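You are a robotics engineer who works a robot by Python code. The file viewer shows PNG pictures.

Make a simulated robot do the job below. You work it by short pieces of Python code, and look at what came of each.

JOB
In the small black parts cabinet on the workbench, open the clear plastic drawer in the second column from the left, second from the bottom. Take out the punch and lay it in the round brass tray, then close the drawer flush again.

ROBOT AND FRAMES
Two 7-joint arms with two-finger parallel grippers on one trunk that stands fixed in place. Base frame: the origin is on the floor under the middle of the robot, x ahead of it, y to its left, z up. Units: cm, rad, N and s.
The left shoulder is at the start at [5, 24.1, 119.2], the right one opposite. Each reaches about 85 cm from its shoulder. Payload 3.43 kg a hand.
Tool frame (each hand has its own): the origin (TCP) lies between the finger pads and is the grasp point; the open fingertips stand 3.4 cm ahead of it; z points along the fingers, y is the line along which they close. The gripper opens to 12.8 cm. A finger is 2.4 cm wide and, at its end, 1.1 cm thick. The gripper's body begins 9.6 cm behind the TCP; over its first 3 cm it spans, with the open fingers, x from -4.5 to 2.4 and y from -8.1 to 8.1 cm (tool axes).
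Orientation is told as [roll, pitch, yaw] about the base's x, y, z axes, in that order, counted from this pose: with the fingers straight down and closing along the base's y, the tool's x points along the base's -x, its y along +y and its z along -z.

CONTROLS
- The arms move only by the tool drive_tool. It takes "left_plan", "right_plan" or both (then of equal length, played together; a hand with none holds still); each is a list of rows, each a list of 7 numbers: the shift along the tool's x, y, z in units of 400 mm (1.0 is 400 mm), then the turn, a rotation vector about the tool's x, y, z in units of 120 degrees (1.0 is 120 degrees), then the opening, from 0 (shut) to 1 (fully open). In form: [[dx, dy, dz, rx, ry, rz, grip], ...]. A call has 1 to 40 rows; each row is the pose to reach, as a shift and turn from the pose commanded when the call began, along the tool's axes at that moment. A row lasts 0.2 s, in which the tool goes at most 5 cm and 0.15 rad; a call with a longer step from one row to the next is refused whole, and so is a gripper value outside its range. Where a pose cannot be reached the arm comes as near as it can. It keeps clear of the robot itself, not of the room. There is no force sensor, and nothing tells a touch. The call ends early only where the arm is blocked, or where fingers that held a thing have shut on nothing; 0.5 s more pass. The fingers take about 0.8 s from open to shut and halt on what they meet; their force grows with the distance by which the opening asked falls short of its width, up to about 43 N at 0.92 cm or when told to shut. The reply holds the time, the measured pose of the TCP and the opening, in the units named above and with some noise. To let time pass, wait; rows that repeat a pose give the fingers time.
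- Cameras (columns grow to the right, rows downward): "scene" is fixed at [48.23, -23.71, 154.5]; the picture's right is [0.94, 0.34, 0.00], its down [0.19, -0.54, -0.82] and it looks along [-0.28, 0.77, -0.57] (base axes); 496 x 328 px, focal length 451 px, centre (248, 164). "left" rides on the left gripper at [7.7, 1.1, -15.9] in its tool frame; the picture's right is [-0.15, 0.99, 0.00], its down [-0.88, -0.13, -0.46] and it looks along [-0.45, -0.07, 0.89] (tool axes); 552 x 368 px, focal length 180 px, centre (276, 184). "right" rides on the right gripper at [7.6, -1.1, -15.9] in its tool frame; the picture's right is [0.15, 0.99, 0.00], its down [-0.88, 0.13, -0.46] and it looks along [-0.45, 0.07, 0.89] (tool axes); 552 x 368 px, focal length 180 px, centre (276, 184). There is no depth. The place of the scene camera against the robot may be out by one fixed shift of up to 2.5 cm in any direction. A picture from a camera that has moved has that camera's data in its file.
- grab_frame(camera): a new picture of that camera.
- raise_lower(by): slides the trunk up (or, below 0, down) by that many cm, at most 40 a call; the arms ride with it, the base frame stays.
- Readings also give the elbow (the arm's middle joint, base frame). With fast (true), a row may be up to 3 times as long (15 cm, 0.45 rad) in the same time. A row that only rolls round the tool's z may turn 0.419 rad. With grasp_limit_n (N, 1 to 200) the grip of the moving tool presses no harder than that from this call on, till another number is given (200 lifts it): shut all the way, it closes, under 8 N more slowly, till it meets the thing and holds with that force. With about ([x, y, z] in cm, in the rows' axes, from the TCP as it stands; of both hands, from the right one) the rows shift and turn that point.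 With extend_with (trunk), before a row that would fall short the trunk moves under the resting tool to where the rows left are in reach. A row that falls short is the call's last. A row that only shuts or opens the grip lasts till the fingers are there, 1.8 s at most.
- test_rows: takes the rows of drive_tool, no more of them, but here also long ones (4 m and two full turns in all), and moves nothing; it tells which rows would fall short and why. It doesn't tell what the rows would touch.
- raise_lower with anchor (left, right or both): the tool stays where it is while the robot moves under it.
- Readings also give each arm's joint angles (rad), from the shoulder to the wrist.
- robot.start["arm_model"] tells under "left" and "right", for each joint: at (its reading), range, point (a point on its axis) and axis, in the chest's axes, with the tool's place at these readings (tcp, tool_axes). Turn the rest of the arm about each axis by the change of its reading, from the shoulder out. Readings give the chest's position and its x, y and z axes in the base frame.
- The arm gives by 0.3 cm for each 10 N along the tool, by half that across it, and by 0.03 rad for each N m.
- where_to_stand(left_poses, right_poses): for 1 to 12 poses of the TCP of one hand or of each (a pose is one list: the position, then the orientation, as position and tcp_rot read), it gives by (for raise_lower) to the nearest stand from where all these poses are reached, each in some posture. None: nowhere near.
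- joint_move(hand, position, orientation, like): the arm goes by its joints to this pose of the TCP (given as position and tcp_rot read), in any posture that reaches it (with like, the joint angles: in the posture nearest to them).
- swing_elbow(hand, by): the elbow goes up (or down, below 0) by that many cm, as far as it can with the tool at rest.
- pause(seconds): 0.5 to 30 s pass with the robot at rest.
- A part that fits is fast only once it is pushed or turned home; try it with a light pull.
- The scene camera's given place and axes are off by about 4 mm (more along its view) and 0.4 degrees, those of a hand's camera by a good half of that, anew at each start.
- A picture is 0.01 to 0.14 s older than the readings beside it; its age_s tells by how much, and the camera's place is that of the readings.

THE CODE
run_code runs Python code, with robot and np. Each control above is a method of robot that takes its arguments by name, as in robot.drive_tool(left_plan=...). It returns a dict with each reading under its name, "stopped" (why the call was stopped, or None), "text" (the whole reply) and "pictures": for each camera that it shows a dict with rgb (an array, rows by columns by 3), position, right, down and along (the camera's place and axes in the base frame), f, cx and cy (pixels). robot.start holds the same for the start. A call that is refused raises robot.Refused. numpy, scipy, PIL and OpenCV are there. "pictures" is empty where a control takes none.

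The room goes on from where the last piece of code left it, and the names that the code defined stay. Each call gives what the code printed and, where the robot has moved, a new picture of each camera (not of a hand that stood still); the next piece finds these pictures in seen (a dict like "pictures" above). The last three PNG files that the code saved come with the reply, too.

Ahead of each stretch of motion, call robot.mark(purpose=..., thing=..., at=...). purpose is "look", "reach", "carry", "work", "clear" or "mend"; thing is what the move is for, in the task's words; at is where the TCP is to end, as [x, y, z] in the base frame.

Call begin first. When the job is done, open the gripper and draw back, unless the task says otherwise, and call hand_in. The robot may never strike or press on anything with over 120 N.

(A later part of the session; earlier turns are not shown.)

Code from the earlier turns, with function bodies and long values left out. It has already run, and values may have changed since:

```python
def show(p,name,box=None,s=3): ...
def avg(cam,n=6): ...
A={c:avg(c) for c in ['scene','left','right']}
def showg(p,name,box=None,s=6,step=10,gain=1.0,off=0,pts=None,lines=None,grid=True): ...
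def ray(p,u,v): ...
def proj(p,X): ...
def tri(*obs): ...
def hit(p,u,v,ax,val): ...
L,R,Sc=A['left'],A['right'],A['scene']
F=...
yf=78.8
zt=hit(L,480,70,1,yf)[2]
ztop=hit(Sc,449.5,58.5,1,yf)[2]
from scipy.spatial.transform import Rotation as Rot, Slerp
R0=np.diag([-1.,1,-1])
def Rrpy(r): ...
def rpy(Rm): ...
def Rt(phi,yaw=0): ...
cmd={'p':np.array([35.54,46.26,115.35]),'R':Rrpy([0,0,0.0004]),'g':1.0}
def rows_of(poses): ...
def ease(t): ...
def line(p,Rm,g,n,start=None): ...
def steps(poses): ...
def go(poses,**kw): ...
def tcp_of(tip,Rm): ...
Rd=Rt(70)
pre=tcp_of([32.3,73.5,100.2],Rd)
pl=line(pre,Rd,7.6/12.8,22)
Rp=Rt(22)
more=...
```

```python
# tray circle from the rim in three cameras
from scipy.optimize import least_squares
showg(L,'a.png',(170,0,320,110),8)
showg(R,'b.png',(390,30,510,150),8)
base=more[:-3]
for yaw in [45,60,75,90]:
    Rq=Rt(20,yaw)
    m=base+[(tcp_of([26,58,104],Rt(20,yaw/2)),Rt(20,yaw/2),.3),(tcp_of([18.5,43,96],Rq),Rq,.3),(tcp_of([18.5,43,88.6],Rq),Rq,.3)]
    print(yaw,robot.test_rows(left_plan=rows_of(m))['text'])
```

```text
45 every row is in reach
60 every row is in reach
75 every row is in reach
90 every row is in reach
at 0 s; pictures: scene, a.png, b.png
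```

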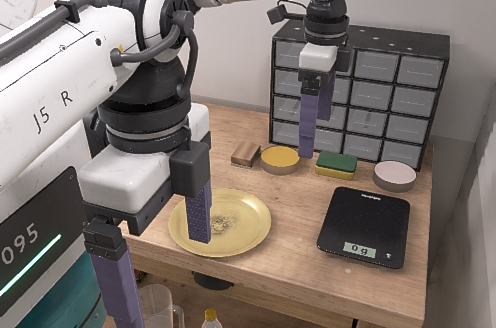

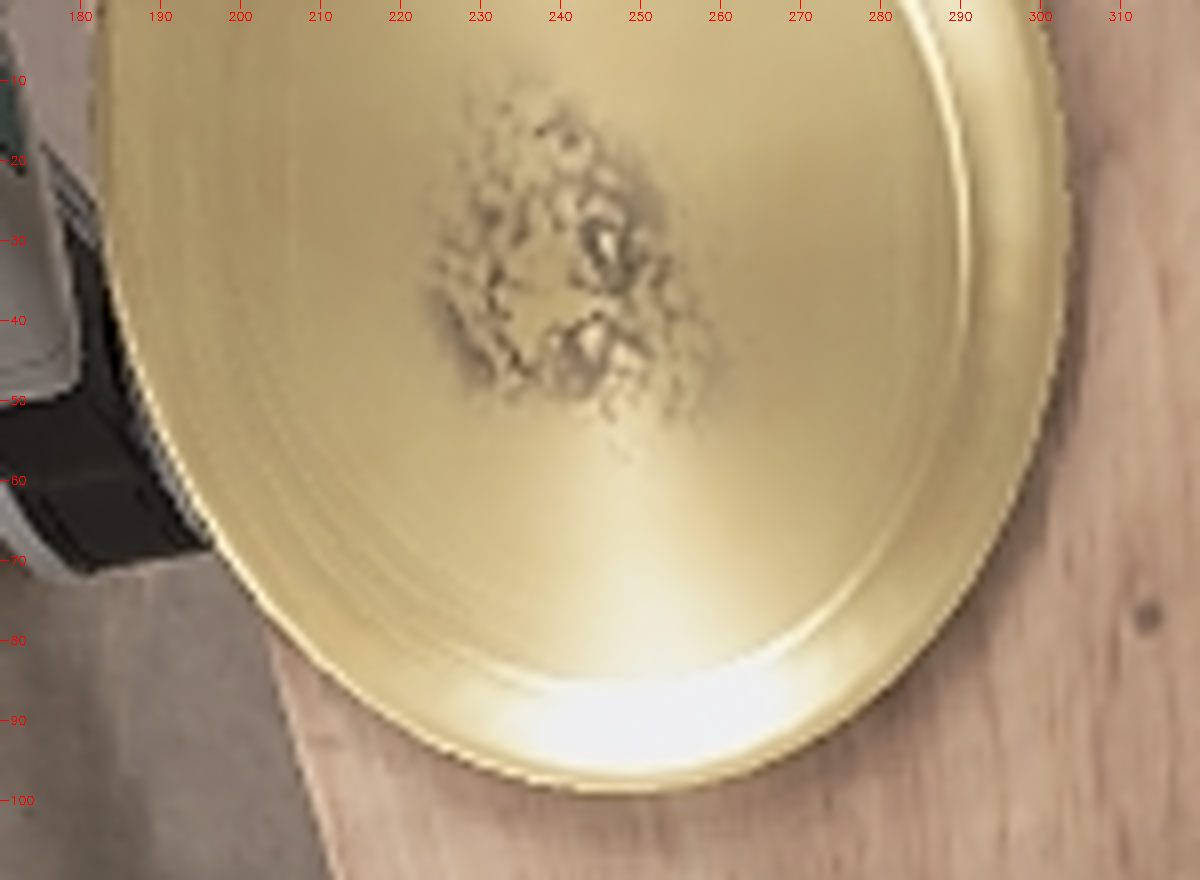

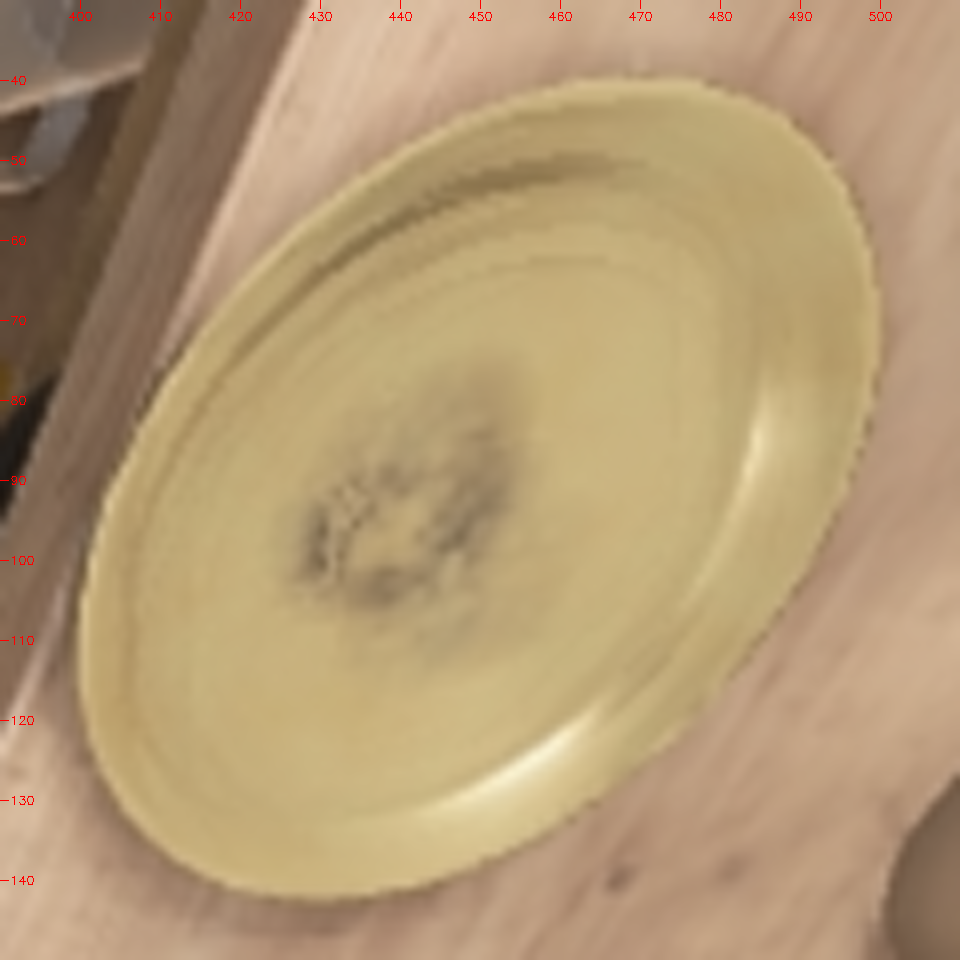

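```python
robot.mark(purpose="reach",thing="pull tab of the drawer in the second column, second from the bottom",at=tcp_of([32.3,78.2,98.4],Rd).tolist())
r=go(pl)
B={c:avg(c) for c in ['scene','left']}
tab=[[29.5,78.8,98.95],[29.5,77.3,98.95],[35.1,77.3,98.95],[35.1,78.8,98.95]]
cell=[[27.4,78.8,94.9],[37.2,78.8,94.9],[37.2,78.8,102.4],[27.4,78.8,102.4],[27.4,78.8,94.9]]
showg(B['left'],'a.png',(160,20,400,220),6,pts=tab+cell)
showg(B['scene'],'b.png',(250,20,460,200),7)
```

```text
t: 4.8
left_position: [32.27, 70.33, 101.36]
left_tcp_rot: [0.004, 1.224, -1.572]
left_grip_width: 7.83
left_joint angles: [-0.452, 2.14, -0.347, 1.95, 0.738, -1.428, -0.63]
left_elbow: [13.59, 50.64, 133.18]
right_position: [30.26, 3.11, 121.13]
right_tcp_rot: [0.001, 0.001, 0.0]
right_grip_width: 12.83
right_joint angles: [2.295, 0.143, -1.499, 1.62, 2.3, -1.686, 1.546]
right_elbow: [28.01, -26.61, 139.97]
left joints allow a turn about the tool's z of: [2.618, -4.014]
trunk travel left (down, up): [-36.4, 3.7]
chest position: [0.06, 0.03, 119.11]
chest axes: [[1.0, 0.0, 0.0], [0.0, 1.0, 0.0], [0.0, 0.0, 1.0]]
stopped None cmd [ 32.3   70.31 101.36] [0.0, 1.222, -1.571]
at 5 s; pictures: scene, left, a.png, b.png
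```

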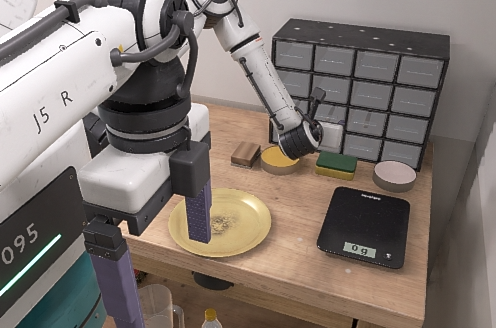

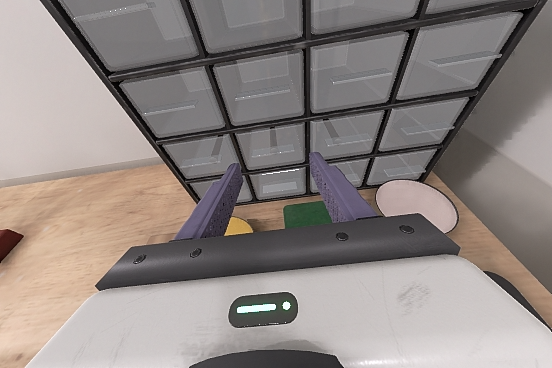

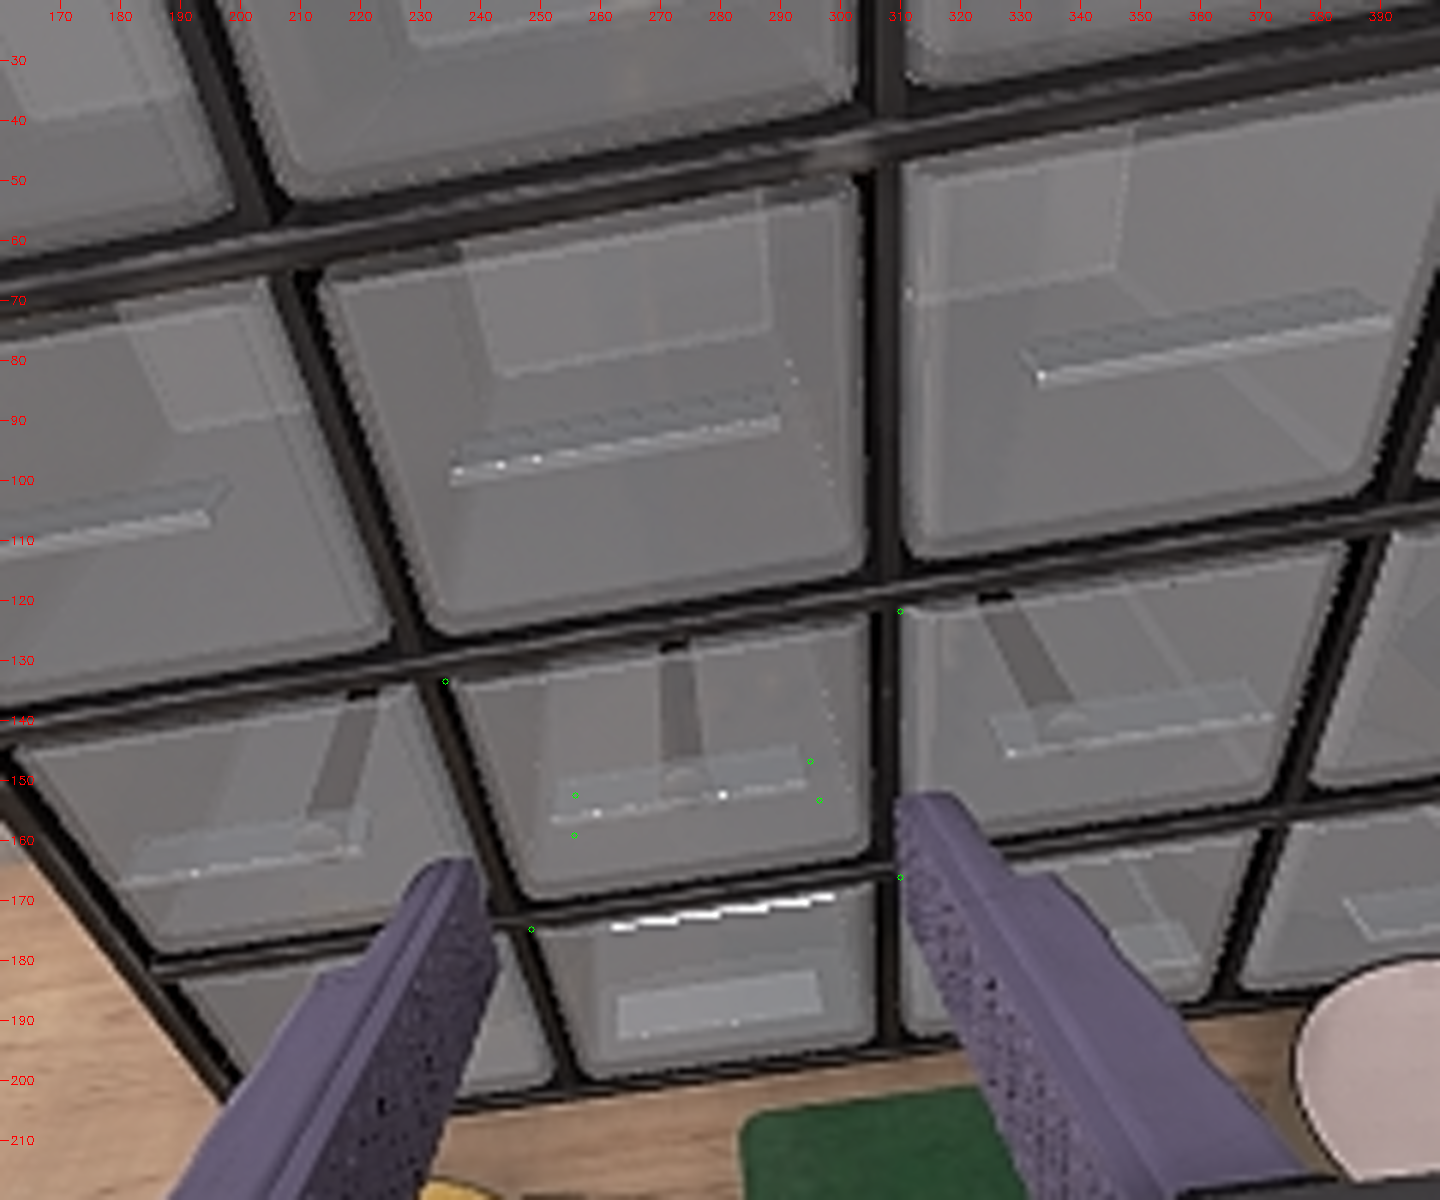

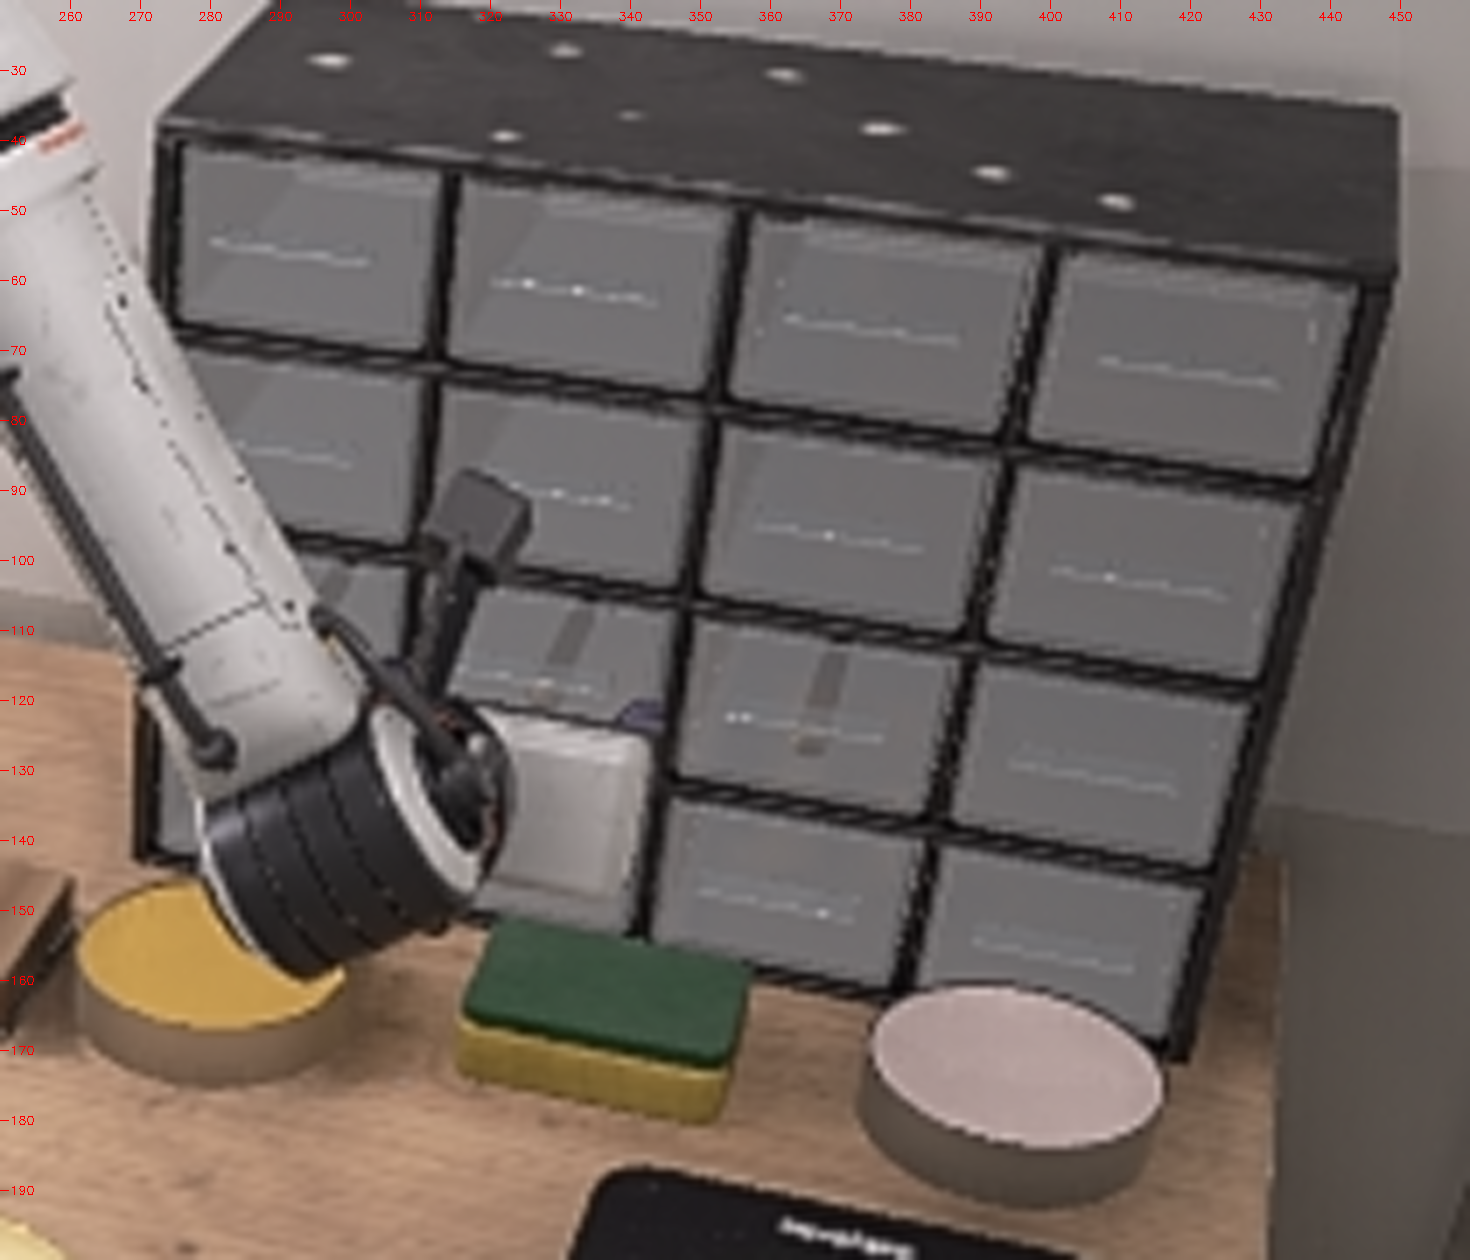

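```python
BL=B['left']
showg(BL,'a.png',(215,110,335,200),12,gain=2.0,off=30,step=5)
showg(BL,'b.png',(40,0,300,210),6,gain=2.0,off=30)
showg(BL,'c.png',(290,0,550,210),6,gain=2.0,off=30)
print({k:np.round(BL[k],4).tolist() for k in ['position','right','down','along']})
```

```text
{'position': [33.37, 57.9, 114.12], 'right': [0.9892, -0.0529, -0.137], 'down': [-0.1322, -0.7272, -0.6736], 'along': [-0.064, 0.6844, -0.7263]}
at 5 s; pictures: a.png, b.png, c.png
```

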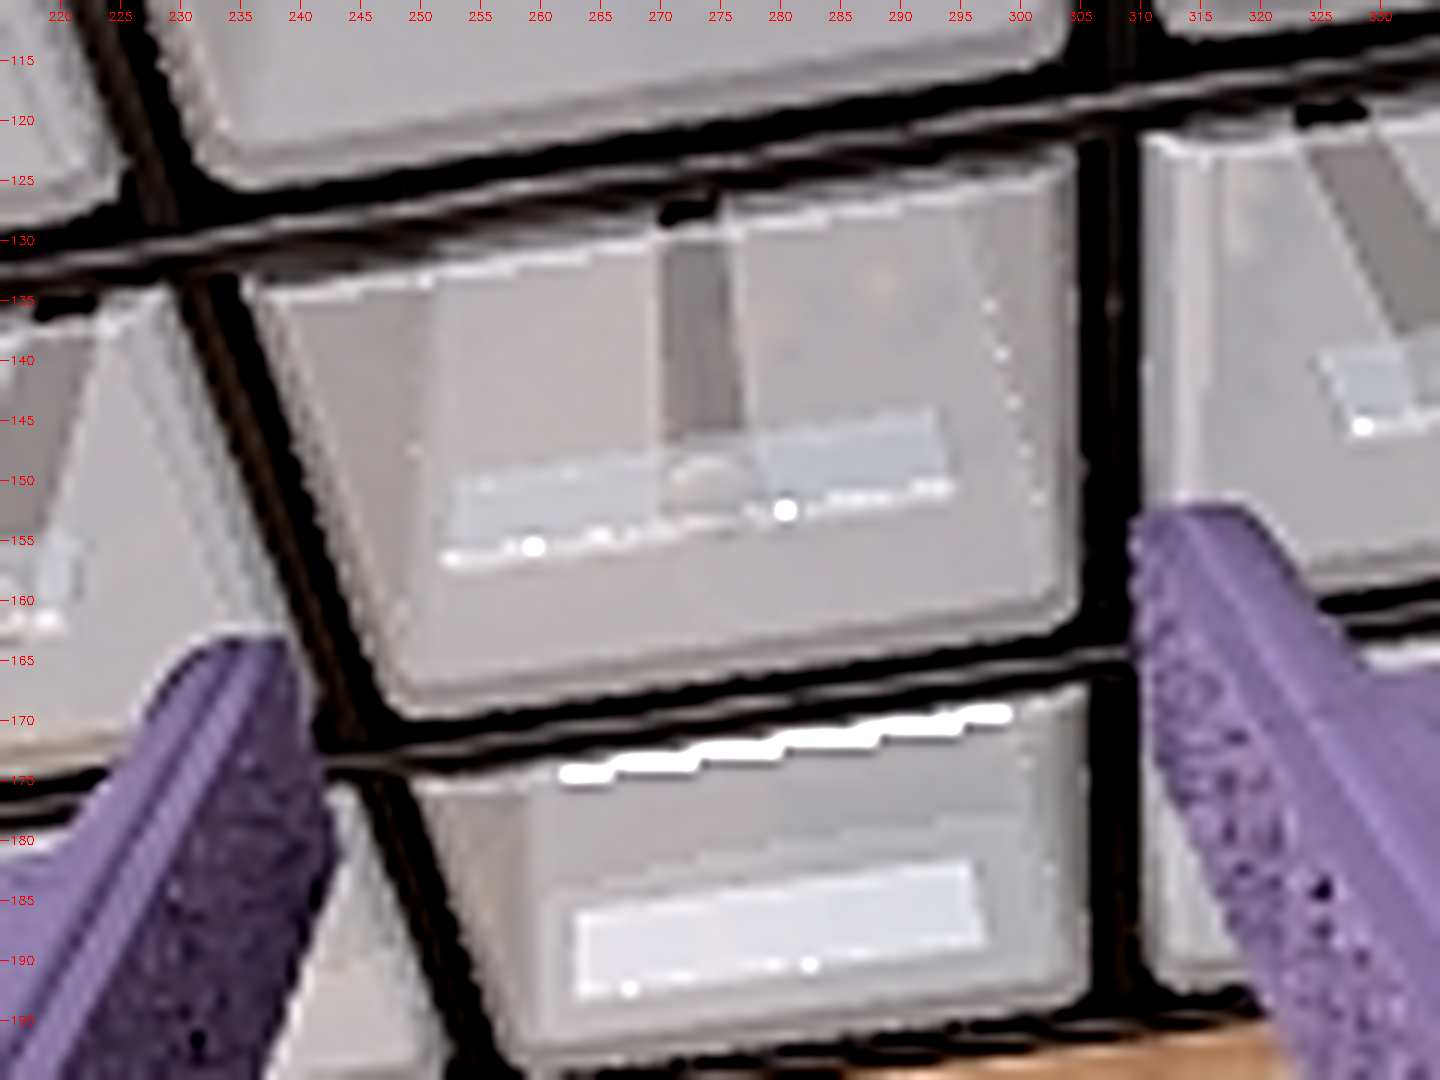

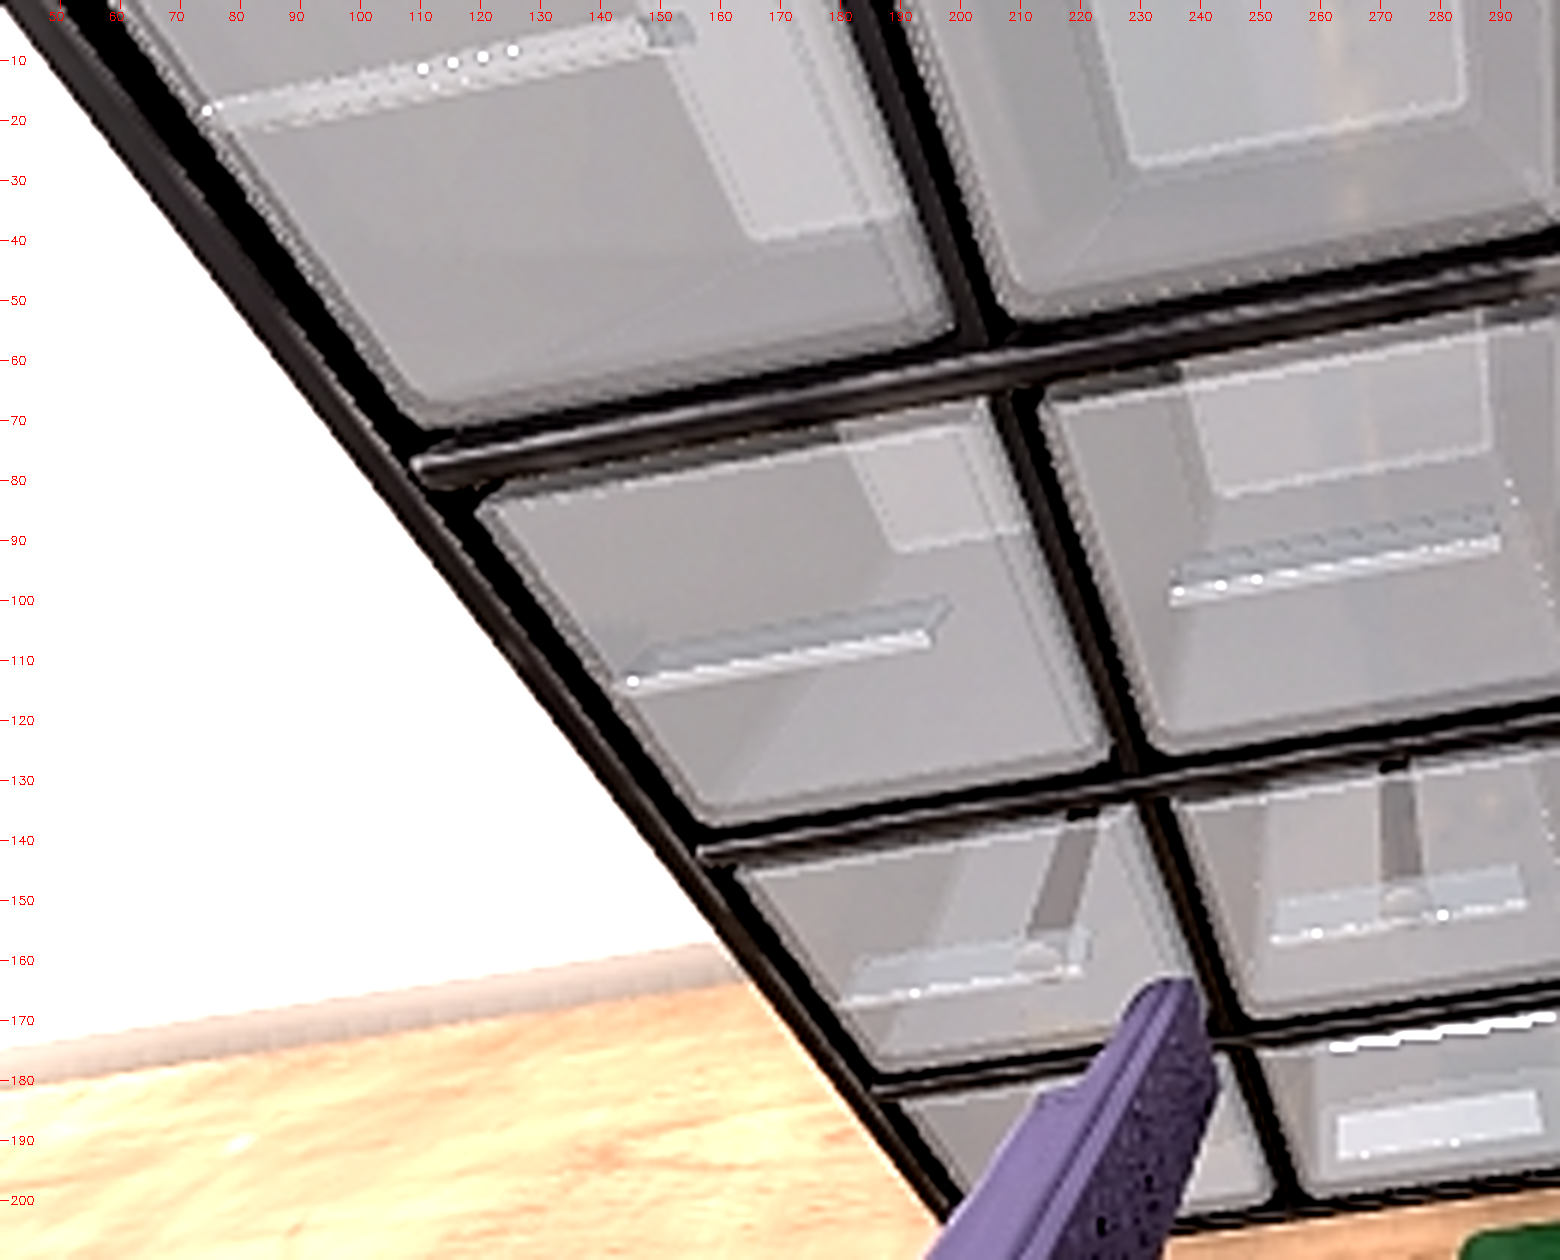

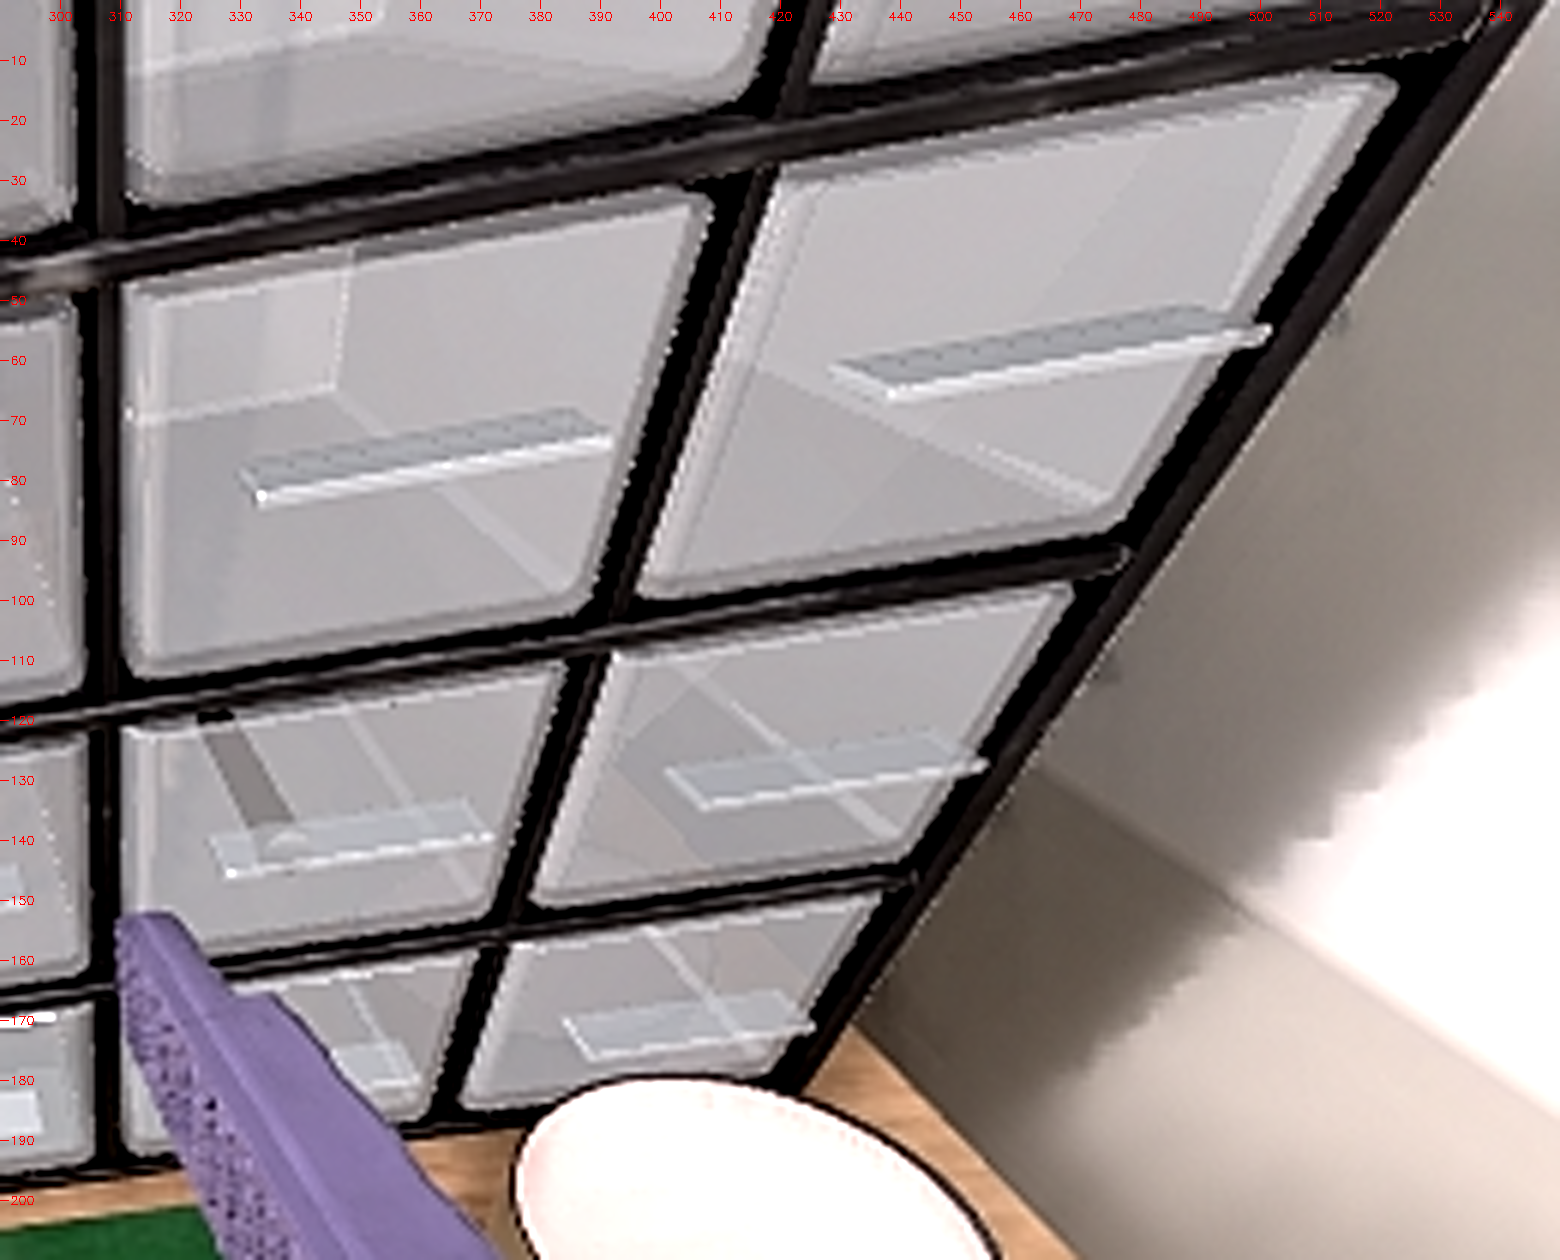

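```python
def T(i,j,s,u,v): return ('t',i,j,s,u,v)
def Q(i,j,s,u,v): return ('r',i,j,s,u,v)
def J(i,j,u,v): return ('j',i,j,0,u,v)
obsB=[T(2,2,-1,251.7,156.7),T(2,2,1,294.5,150.5),Q(2,2,-1,252.7,150),Q(2,2,1,293,143.8),T(2,1,-1,263,192.8),T(2,1,1,297.2,188.3),Q(2,1,-1,263,186),Q(2,1,1,295.7,181.7),
T(1,4,-1,73.5,18.5),T(1,4,1,147.5,3.8),T(1,3,-1,144,113.7),T(1,3,1,195,105.7),Q(1,3,1,199,99.5),T(2,3,-1,235,98.7),T(2,3,1,290,90),T(1,2,-1,179.5,167.3),T(1,2,1,220.3,161.3),Q(1,2,-1,183.5,160.3),Q(1,2,1,222,154.5),
T(3,3,-1,332.7,82.7),T(3,3,1,392,73),Q(3,3,-1,329.7,77.7),Q(3,3,1,386,68),T(4,3,-1,437.5,65.3),T(4,3,1,502,54.7),Q(4,3,-1,428,61),Q(4,3,1,488,51),T(3,2,-1,327.5,145.7),T(3,2,1,372.5,139),Q(3,2,-1,324.7,139.3),Q(3,2,1,368,133),
T(4,2,-1,406.7,134.3),T(4,2,1,455,127.3),Q(4,2,-1,400.5,128),Q(4,2,1,446,121.5),T(4,1,-1,388.5,176),T(4,1,1,426,171),Q(4,1,-1,383.7,169.7),Q(4,1,1,420,165),
J(1,2,228.8,130),J(2,2,308.2,117.7),J(1,1,245.7,173.3),J(2,1,308.3,164.3),J(1,3,204.5,59.5),J(2,3,307.7,42),J(3,2,393,105.3),J(3,1,374,155.2)]
obsL=[T(2,2,-1,469.3,71.2),T(2,2,1,458.2,110.3),Q(2,2,-1,480.5,69.8),Q(2,2,1,468.7,108.7),T(2,1,-1,431.7,75.2),T(2,1,1,425,107.3),Q(2,1,-1,440.3,73.8),Q(2,1,1,432.7,106.3),T(1,1,-1,447,5.8),T(1,1,1,438,47),Q(1,1,-1,456.7,4.3),Q(1,1,1,447,45.5),T(1,2,1,480,35.7),
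T(2,3,-1,532.5,64.3),T(2,3,1,511,115.7),Q(2,3,-1,547.3,62.3),Q(2,3,1,524,113.5),T(3,3,-1,497.5,148),T(3,3,1,482.5,182.7),Q(3,3,-1,509,146.3),Q(3,3,1,493.5,181.5),T(3,2,-1,450.7,136),T(3,2,1,442.7,165.5),Q(3,2,-1,459.7,135),Q(3,2,1,450.5,164.3),
T(3,1,-1,420.4,128.8),T(3,1,1,415,153.6),Q(3,1,-1,427.5,127.8),Q(3,1,1,422,153),T(4,3,-1,472.5,205.8),T(4,3,1,462,231.5),Q(4,3,-1,483,205),T(4,4,-1,529,239),T(4,4,1,510,268.3),Q(4,4,-1,542,238),T(4,2,-1,436,185.2),Q(4,2,-1,444,184.3),
J(1,1,460,58.5),J(2,1,444.6,118.3),J(1,2,511.9,49.5),J(2,2,484.7,125),J(3,1,431.7,167.3),J(3,2,464.5,182.5)]
obsS=[]
for (i,j),(a,b) in {(1,4):((280,54.5),(303,57.5)),(2,4):((320,60),(344,63)),(3,4):((362,65.3),(387,68.7)),(4,4):((407,71.3),(432.7,74.8)),(3,3):((357.7,95),(382,98.5)),(4,3):((400.3,101.3),(425.3,105)),(3,2):((353.5,122),(376.5,125.7)),(4,2):((394.3,128.7),(418.3,132.8)),(3,1):((349.7,147),(372.5,151.2)),(4,1):((389,154.2),(412,158.3)),(1,3):((279,83),(300.5,86.3))}.items():
    obsS+=[T(i,j,-1,*a),T(i,j,1,*b)]
obsR=[T(3,1,-1,520,197.3),T(3,1,1,506.5,213),T(2,1,-1,547.8,167),T(2,1,1,531,185),T(3,2,1,537.5,229),T(4,1,1,485,237),T(4,2,1,511,255),T(4,3,1,544.3,277)]
def corr(p,e):
    M=np.array([p['right'],p['down'],p['along']],float).T
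    U,_,Vt=np.linalg.svd(M);M=U@Vt
    M2=M@Rot.from_rotvec(e[3:6]).as_matrix()
    q=dict(p);q['position']=np.array(p['position'])+M@e[:3];q['right'],q['down'],q['along']=M2.T
    return q
def cab(c,k,i,j,s):
    x0,y0,z0,psi,px,pz,w,d,yj,zj=c
    if k=='t': v=[(i-2)*px+s*w,-d,(j-2)*pz]
    elif k=='r': v=[(i-2)*px+s*w,0,(j-2)*pz]
    else: v=[(i-1.5)*px,yj,(j-1.5)*pz+zj]
    return np.array([x0+v[0]*np.cos(psi)-v[1]*np.sin(psi),y0+v[0]*np.sin(psi)+v[1]*np.cos(psi),z0+v[2]])
Rm=Rrpy(r['left_tcp_rot']);pm=np.array(r['left_position'])
TC={'position':Rm.T@(BL['position']-pm),'right':Rm.T@BL['right'],'down':Rm.T@BL['down'],'along':Rm.T@BL['along'],'f':BL['f'],'cx':276,'cy':184}
print(TC)
fing=[(7.83,1,1,309.3,153),(7.83,1,-1,310.5,171),(7.83,-1,1,239,163.3),(7.83,-1,-1,243,180),(12.8,1,1,332.5,150),(12.8,1,-1,332,168),(12.8,-1,1,217.5,166),(12.8,-1,-1,222.7,183)]
views=[('l',L,obsL),('l',BL,obsB),('s',Sc,obsS),('r',R,obsR)]
dots=[F['dot1'],F['dot2'],((313.3,77.2),(467.2,139.6),(276.6,198.3))]
def res(x,verbose=False):
    c=x[:10];E={'l':x[10:16],'s':x[16:22],'r':x[22:28]};zb=x[28];dx=x[29:35].reshape(3,2);hw,fz,fy=x[35:38]
    out=[];cs=[]
    for n,(k,p,ob) in enumerate(views):
        ev=x[38+6*n:44+6*n]
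        q=corr(corr(p,E[k]),ev);cs.append(q)
        e=np.array([proj(q,cab(c,*o[:4]))-o[4:] for o in ob])
        if verbose: print(k,e.mean(0),e.std(0),np.abs(e).max())
        out+=list(e.ravel()/0.4)+list(ev[:3]/0.04)+list(ev[3:]/0.0015)
    for dd,xy in zip(dots,dx):
        for q,uv in zip([cs[0],cs[3],cs[2]],dd): out+=list((proj(q,[*xy,zb])-uv)/0.4)
    q=corr(TC,E['l'])
    e=np.array([proj(q,[sx*hw,sy*(w/2+fy),fz])-[u,v] for w,sy,sx,u,v in fing])
    if verbose: print(e.T)
    out+=list(e.ravel()/0.7)+[(fz-3.35)/0.07,fy/0.1]
    for k in 'lr': out+=list(E[k][:3]/0.2)+list(E[k][3:]/0.004)
    out+=list(E['s'][:3]/1.3)+list(E['s'][3:]/0.006)
    return np.array(out)
x0=np.r_[32.3,78.8,98.95,0,9.9,7.45,2.8,1.5,0,-0.3,np.zeros(18),88,35,44,45.7,39,26.4,55.5,1.1,3.4,0,np.zeros(24)]
sol=least_squares(res,x0,loss='soft_l1');X=sol.x;res(X,True)
sd=np.sqrt(np.diag(np.linalg.inv(sol.jac.T@sol.jac)))
np.set_printoptions(precision=3)
print(X[:10],sd[:10]);print(X[10:28].reshape(3,6));print(X[28],sd[28],X[35:38])
```

```text
{'position': array([  7.78,   1.18, -16.02]), 'right': array([-0.15,  0.99,  0.  ]), 'down': array([-0.88, -0.13, -0.46]), 'along': array([-0.45, -0.07,  0.89]), 'f': 179.5, 'cx': 276, 'cy': 184}
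l [ 0.02 -0.04] [0.44 0.51] 2.2938571226465285
l [0.03 0.01] [0.6  0.24] 2.0008202358178835
s [-0.05 -0.01] [0.24 0.12] 0.6998767271223301
r [ 0.   -0.09] [0.16 0.28] 0.5526131341027849
[[ 0.12  0.07 -0.29  0.05 -0.53  0.05  0.17  0.23]
 [ 0.3   0.15 -0.08  0.17  0.14  0.28  0.17 -0.14]]
[32.194 77.91  99.986  0.     9.661  7.291  2.748  1.484  0.124 -0.433] [0.063 0.106 0.116 0.002 0.032 0.025 0.011 0.021 0.052 0.035]
[[ 0.078  0.112  0.099  0.     0.002 -0.   ]
 [ 0.346 -0.169  0.644  0.002 -0.006 -0.003]
 [ 0.131  0.069 -0.024  0.001  0.002 -0.001]]
88.272655624365 0.17911358477430844 [1.088 3.367 0.12 ]
at 5 s; pictures: none, as the robot has not moved
```

```python
cab0=cab;res0=res
ext=np.zeros(6)
def cab(c,k,i,j,s):
    v=cab0(c,k,i,j,s)
    if k=='j': v=v+np.array([ext[i-1],0,0])
    return v
def res2(x,verbose=False):
    ext[:3]=x[-3:]
    return res0(x[:-3],verbose)
sol=least_squares(res2,np.r_[X,0,0,0],loss='soft_l1');X2=sol.x;res2(X2,True)
sd=np.sqrt(np.diag(np.linalg.inv(sol.jac.T@sol.jac)))
print(X2[:10],sd[:10]);print(X2[10:28].reshape(3,6));print(X2[28],sd[28],X2[35:38],X2[-3:])
for n,(k,p,ob) in enumerate(views[:2]):
    q=corr(corr(p,X2[10:16]),X2[38+6*n:44+6*n]);print(X2[38+6*n:44+6*n])
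    for o in ob:
        e=proj(q,cab(X2[:10],*o[:4]))-o[4:]
        if np.abs(e).max()>0.7: print(o,e)
```

```text
l [-0.011  0.009] [0.405 0.322] 1.0299988540315326
l [ 0.058 -0.012] [0.616 0.235] 1.7398632479601304
s [-0.045 -0.014] [0.237 0.114] 0.7065128658756521
r [ 0.007 -0.094] [0.159 0.276] 0.5553635277178159
[[ 0.127  0.063 -0.282  0.055 -0.519  0.062  0.161  0.22 ]
 [ 0.31   0.161 -0.083  0.175  0.15   0.291  0.167 -0.137]]
[32.195 77.907 99.98   0.001  9.663  7.287  2.747  1.483  0.012 -0.361] [0.064 0.107 0.116 0.002 0.032 0.025 0.011 0.021 0.057 0.037]
[[ 0.07   0.101  0.112 -0.     0.002 -0.   ]
 [ 0.348 -0.12   0.662  0.002 -0.005 -0.003]
 [ 0.123  0.073 -0.016  0.001  0.002 -0.001]]
88.26234776860272 0.17893725499356394 [1.088 3.369 0.117] [ 0.129 -0.092 -0.003]
[-0.018 -0.019 -0.01   0.    -0.    -0.001]
('t', 2, 2, -1, 469.3, 71.2) [ 0.703 -0.079]
('r', 3, 3, 1, 493.5, 181.5) [-0.707  0.424]
('t', 4, 4, -1, 529, 239) [ 0.734 -0.01 ]
('j', 1, 2, 0, 511.9, 49.5) [ 0.78  -1.025]
('j', 3, 2, 0, 464.5, 182.5) [-1.03  -0.226]
[ 0.023 -0.007  0.006  0.     0.001  0.   ]
('t', 1, 4, -1, 73.5, 18.5) [ 1.74  -0.039]
('t', 1, 4, 1, 147.5, 3.8) [-0.851  0.066]
('t', 1, 3, -1, 144, 113.7) [-1.269  0.508]
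('r', 1, 3, 1, 199, 99.5) [-1.022  0.176]
('r', 3, 3, 1, 386, 68) [-1.13   0.404]
('t', 4, 3, -1, 437.5, 65.3) [ 1.125 -0.046]
('j', 1, 2, 0, 228.8, 130) [1.565 0.134]
('j', 2, 3, 0, 307.7, 42) [-0.094 -0.971]
('j', 3, 1, 0, 374, 155.2) [ 1.715 -0.164]
at 5 s; pictures: none, as the robot has not moved
```

```python
EL,ES,ER=X2[10:16],X2[16:22],X2[22:28];C=X2[:10]
def look(cam,n=5): return corr(avg(cam,n),{'left':EL,'scene':ES,'right':ER}[cam])
grab=tcp_of([32.21,77.3,99.55],Rd)
robot.mark(purpose="reach",thing="pull tab of the drawer in the second column, second from the bottom",at=grab.tolist())
r=go(line(grab,Rd,cmd['g'],6)+[(grab,Rd,0.0)],grasp_limit_n=20)
G=look('left')
tab=[cab(C,'r',2,2,-1),cab(C,'t',2,2,-1),cab(C,'t',2,2,1),cab(C,'r',2,2,1)]
cell=[cab(C,'j',i,j,0) for i,j in [(1,1),(2,1),(2,2),(1,2)]]
showg(G,'a.png',(205,110,345,215),10,gain=1.8,off=25,pts=tab+cell)
```

```text
t: 8.0
left_position: [32.12, 74.16, 100.72]
left_tcp_rot: [0.003, 1.226, -1.57]
left_grip_width: 5.54
left_joint angles: [-0.457, 2.121, -0.401, 1.836, 0.712, -1.319, -0.66]
left_elbow: [13.38, 51.04, 132.83]
right_position: [30.23, 3.11, 121.14]
right_tcp_rot: [0.001, 0.001, 0.0]
right_grip_width: 12.83
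right_joint angles: [2.297, 0.143, -1.499, 1.616, 2.302, -1.688, 1.545]
right_elbow: [27.78, -26.59, 139.7]
left joints allow a turn about the tool's z of: [2.618, -4.014]
trunk travel left (down, up): [-36.4, 3.7]
chest position: [-0.07, -0.06, 119.09]
chest axes: [[1.0, 0.0, 0.0003], [0.0, 1.0, 0.0001], [-0.0003, -0.0001, 1.0]]
stopped None cmd [ 32.21   74.105 100.713] [0.0, 1.222, -1.571]
at 8 s; pictures: scene, left, a.png
```

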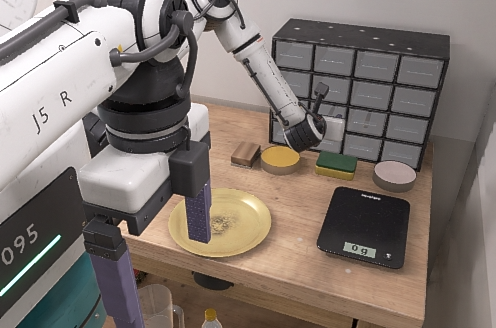

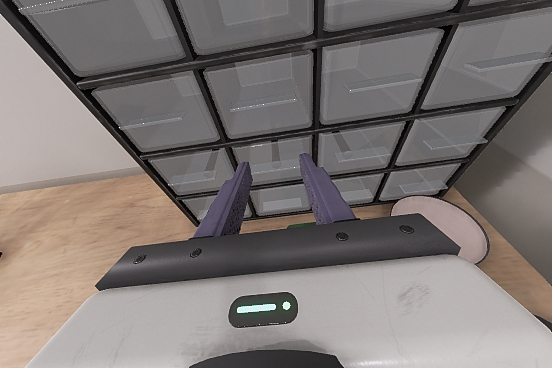

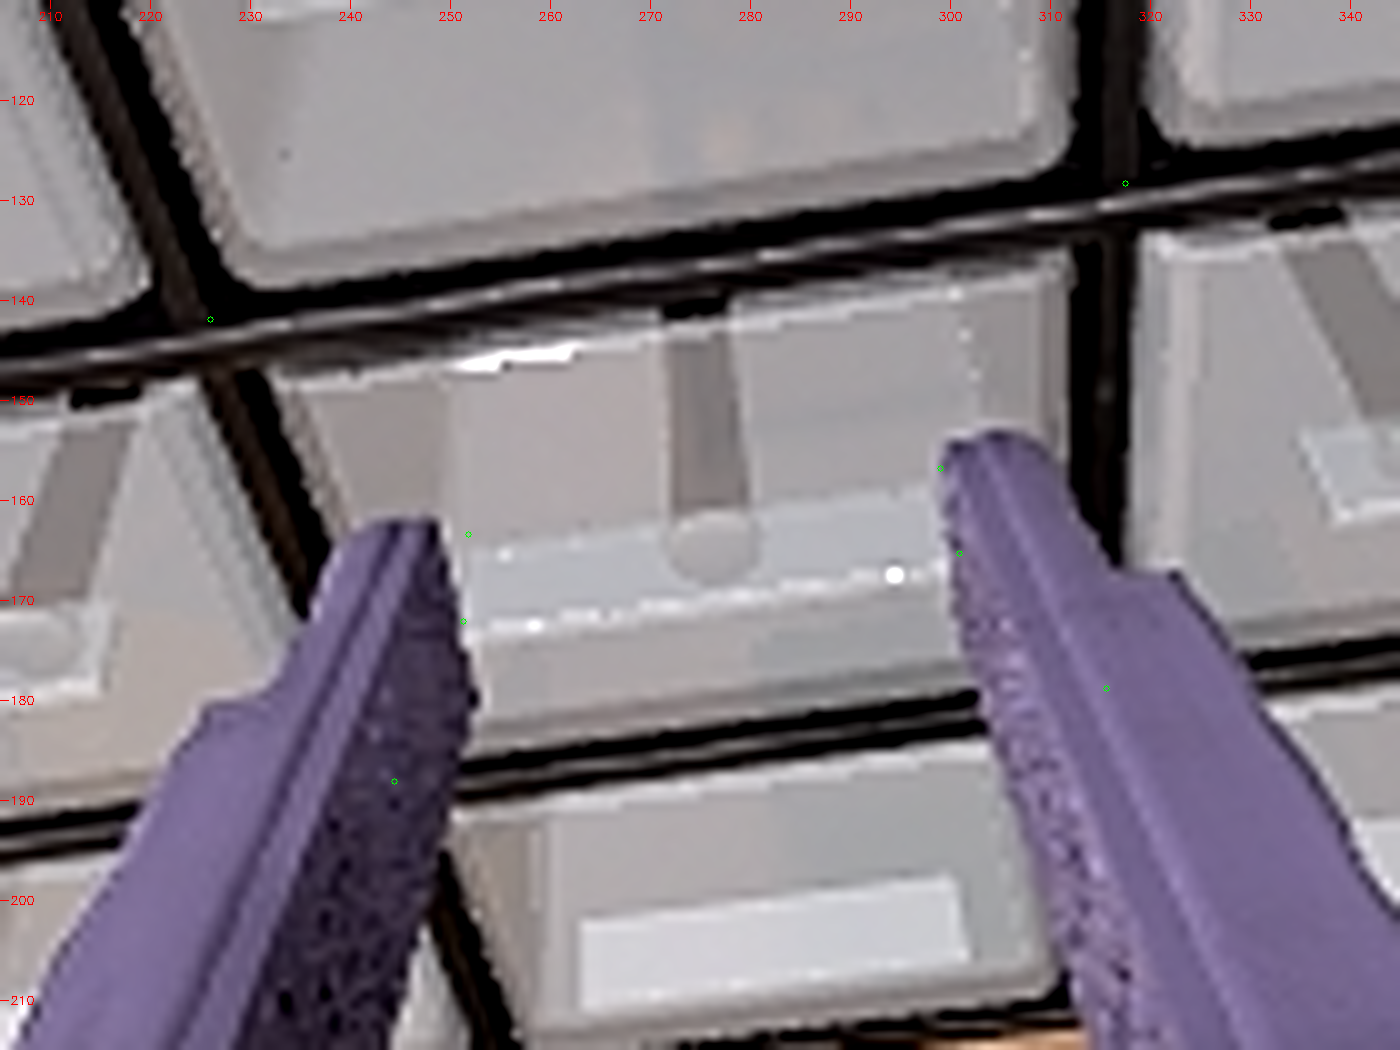

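```python
q=corr(BL,EL)
print('back wall',hit(q,243.5,83,2,103.6),hit(q,288.7,74.5,2,103.6),hit(q,346,65,2,103.6))
G0=G; r_grab=r
out=grab+[0,-9,0]
robot.mark(purpose="work",thing="pull the drawer open",at=out.tolist())
r=go(line(out,Rd,0.0,12))
G=look('left');S1=look('scene')
showg(G,'a.png',(190,80,360,215),8,gain=1.6,off=20,pts=[t+[0,-9,0] for t in tab]+cell)
showg(S1,'b.png',(250,20,460,200),6,pts=cell)
```

```text
back wall [ 28.081  93.259 103.6  ] [ 36.248  93.694 103.6  ] [ 46.235  93.555 103.6  ]
t: 10.7
left_position: [32.14, 65.2, 100.7]
left_tcp_rot: [0.002, 1.227, -1.57]
left_grip_width: 5.54
left_joint angles: [-0.541, 2.15, -0.209, 2.066, 0.784, -1.581, -0.552]
left_elbow: [15.38, 50.42, 132.47]
right_position: [30.25, 3.12, 121.13]
right_tcp_rot: [-0.001, 0.001, 0.0]
right_grip_width: 12.83
right_joint angles: [2.297, 0.143, -1.499, 1.616, 2.302, -1.688, 1.545]
right_elbow: [27.78, -26.59, 139.7]
left joints allow a turn about the tool's z of: [2.618, -4.014]
trunk travel left (down, up): [-36.4, 3.7]
chest position: [-0.05, -0.05, 119.09]
chest axes: [[1.0, 0.0, 0.0001], [0.0, 1.0, -0.0001], [-0.0001, 0.0001, 1.0]]
stopped None cmd [ 32.21   65.105 100.713] [0.0, 1.222, -1.571]
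at 11 s; pictures: scene, left, a.png, b.png
```

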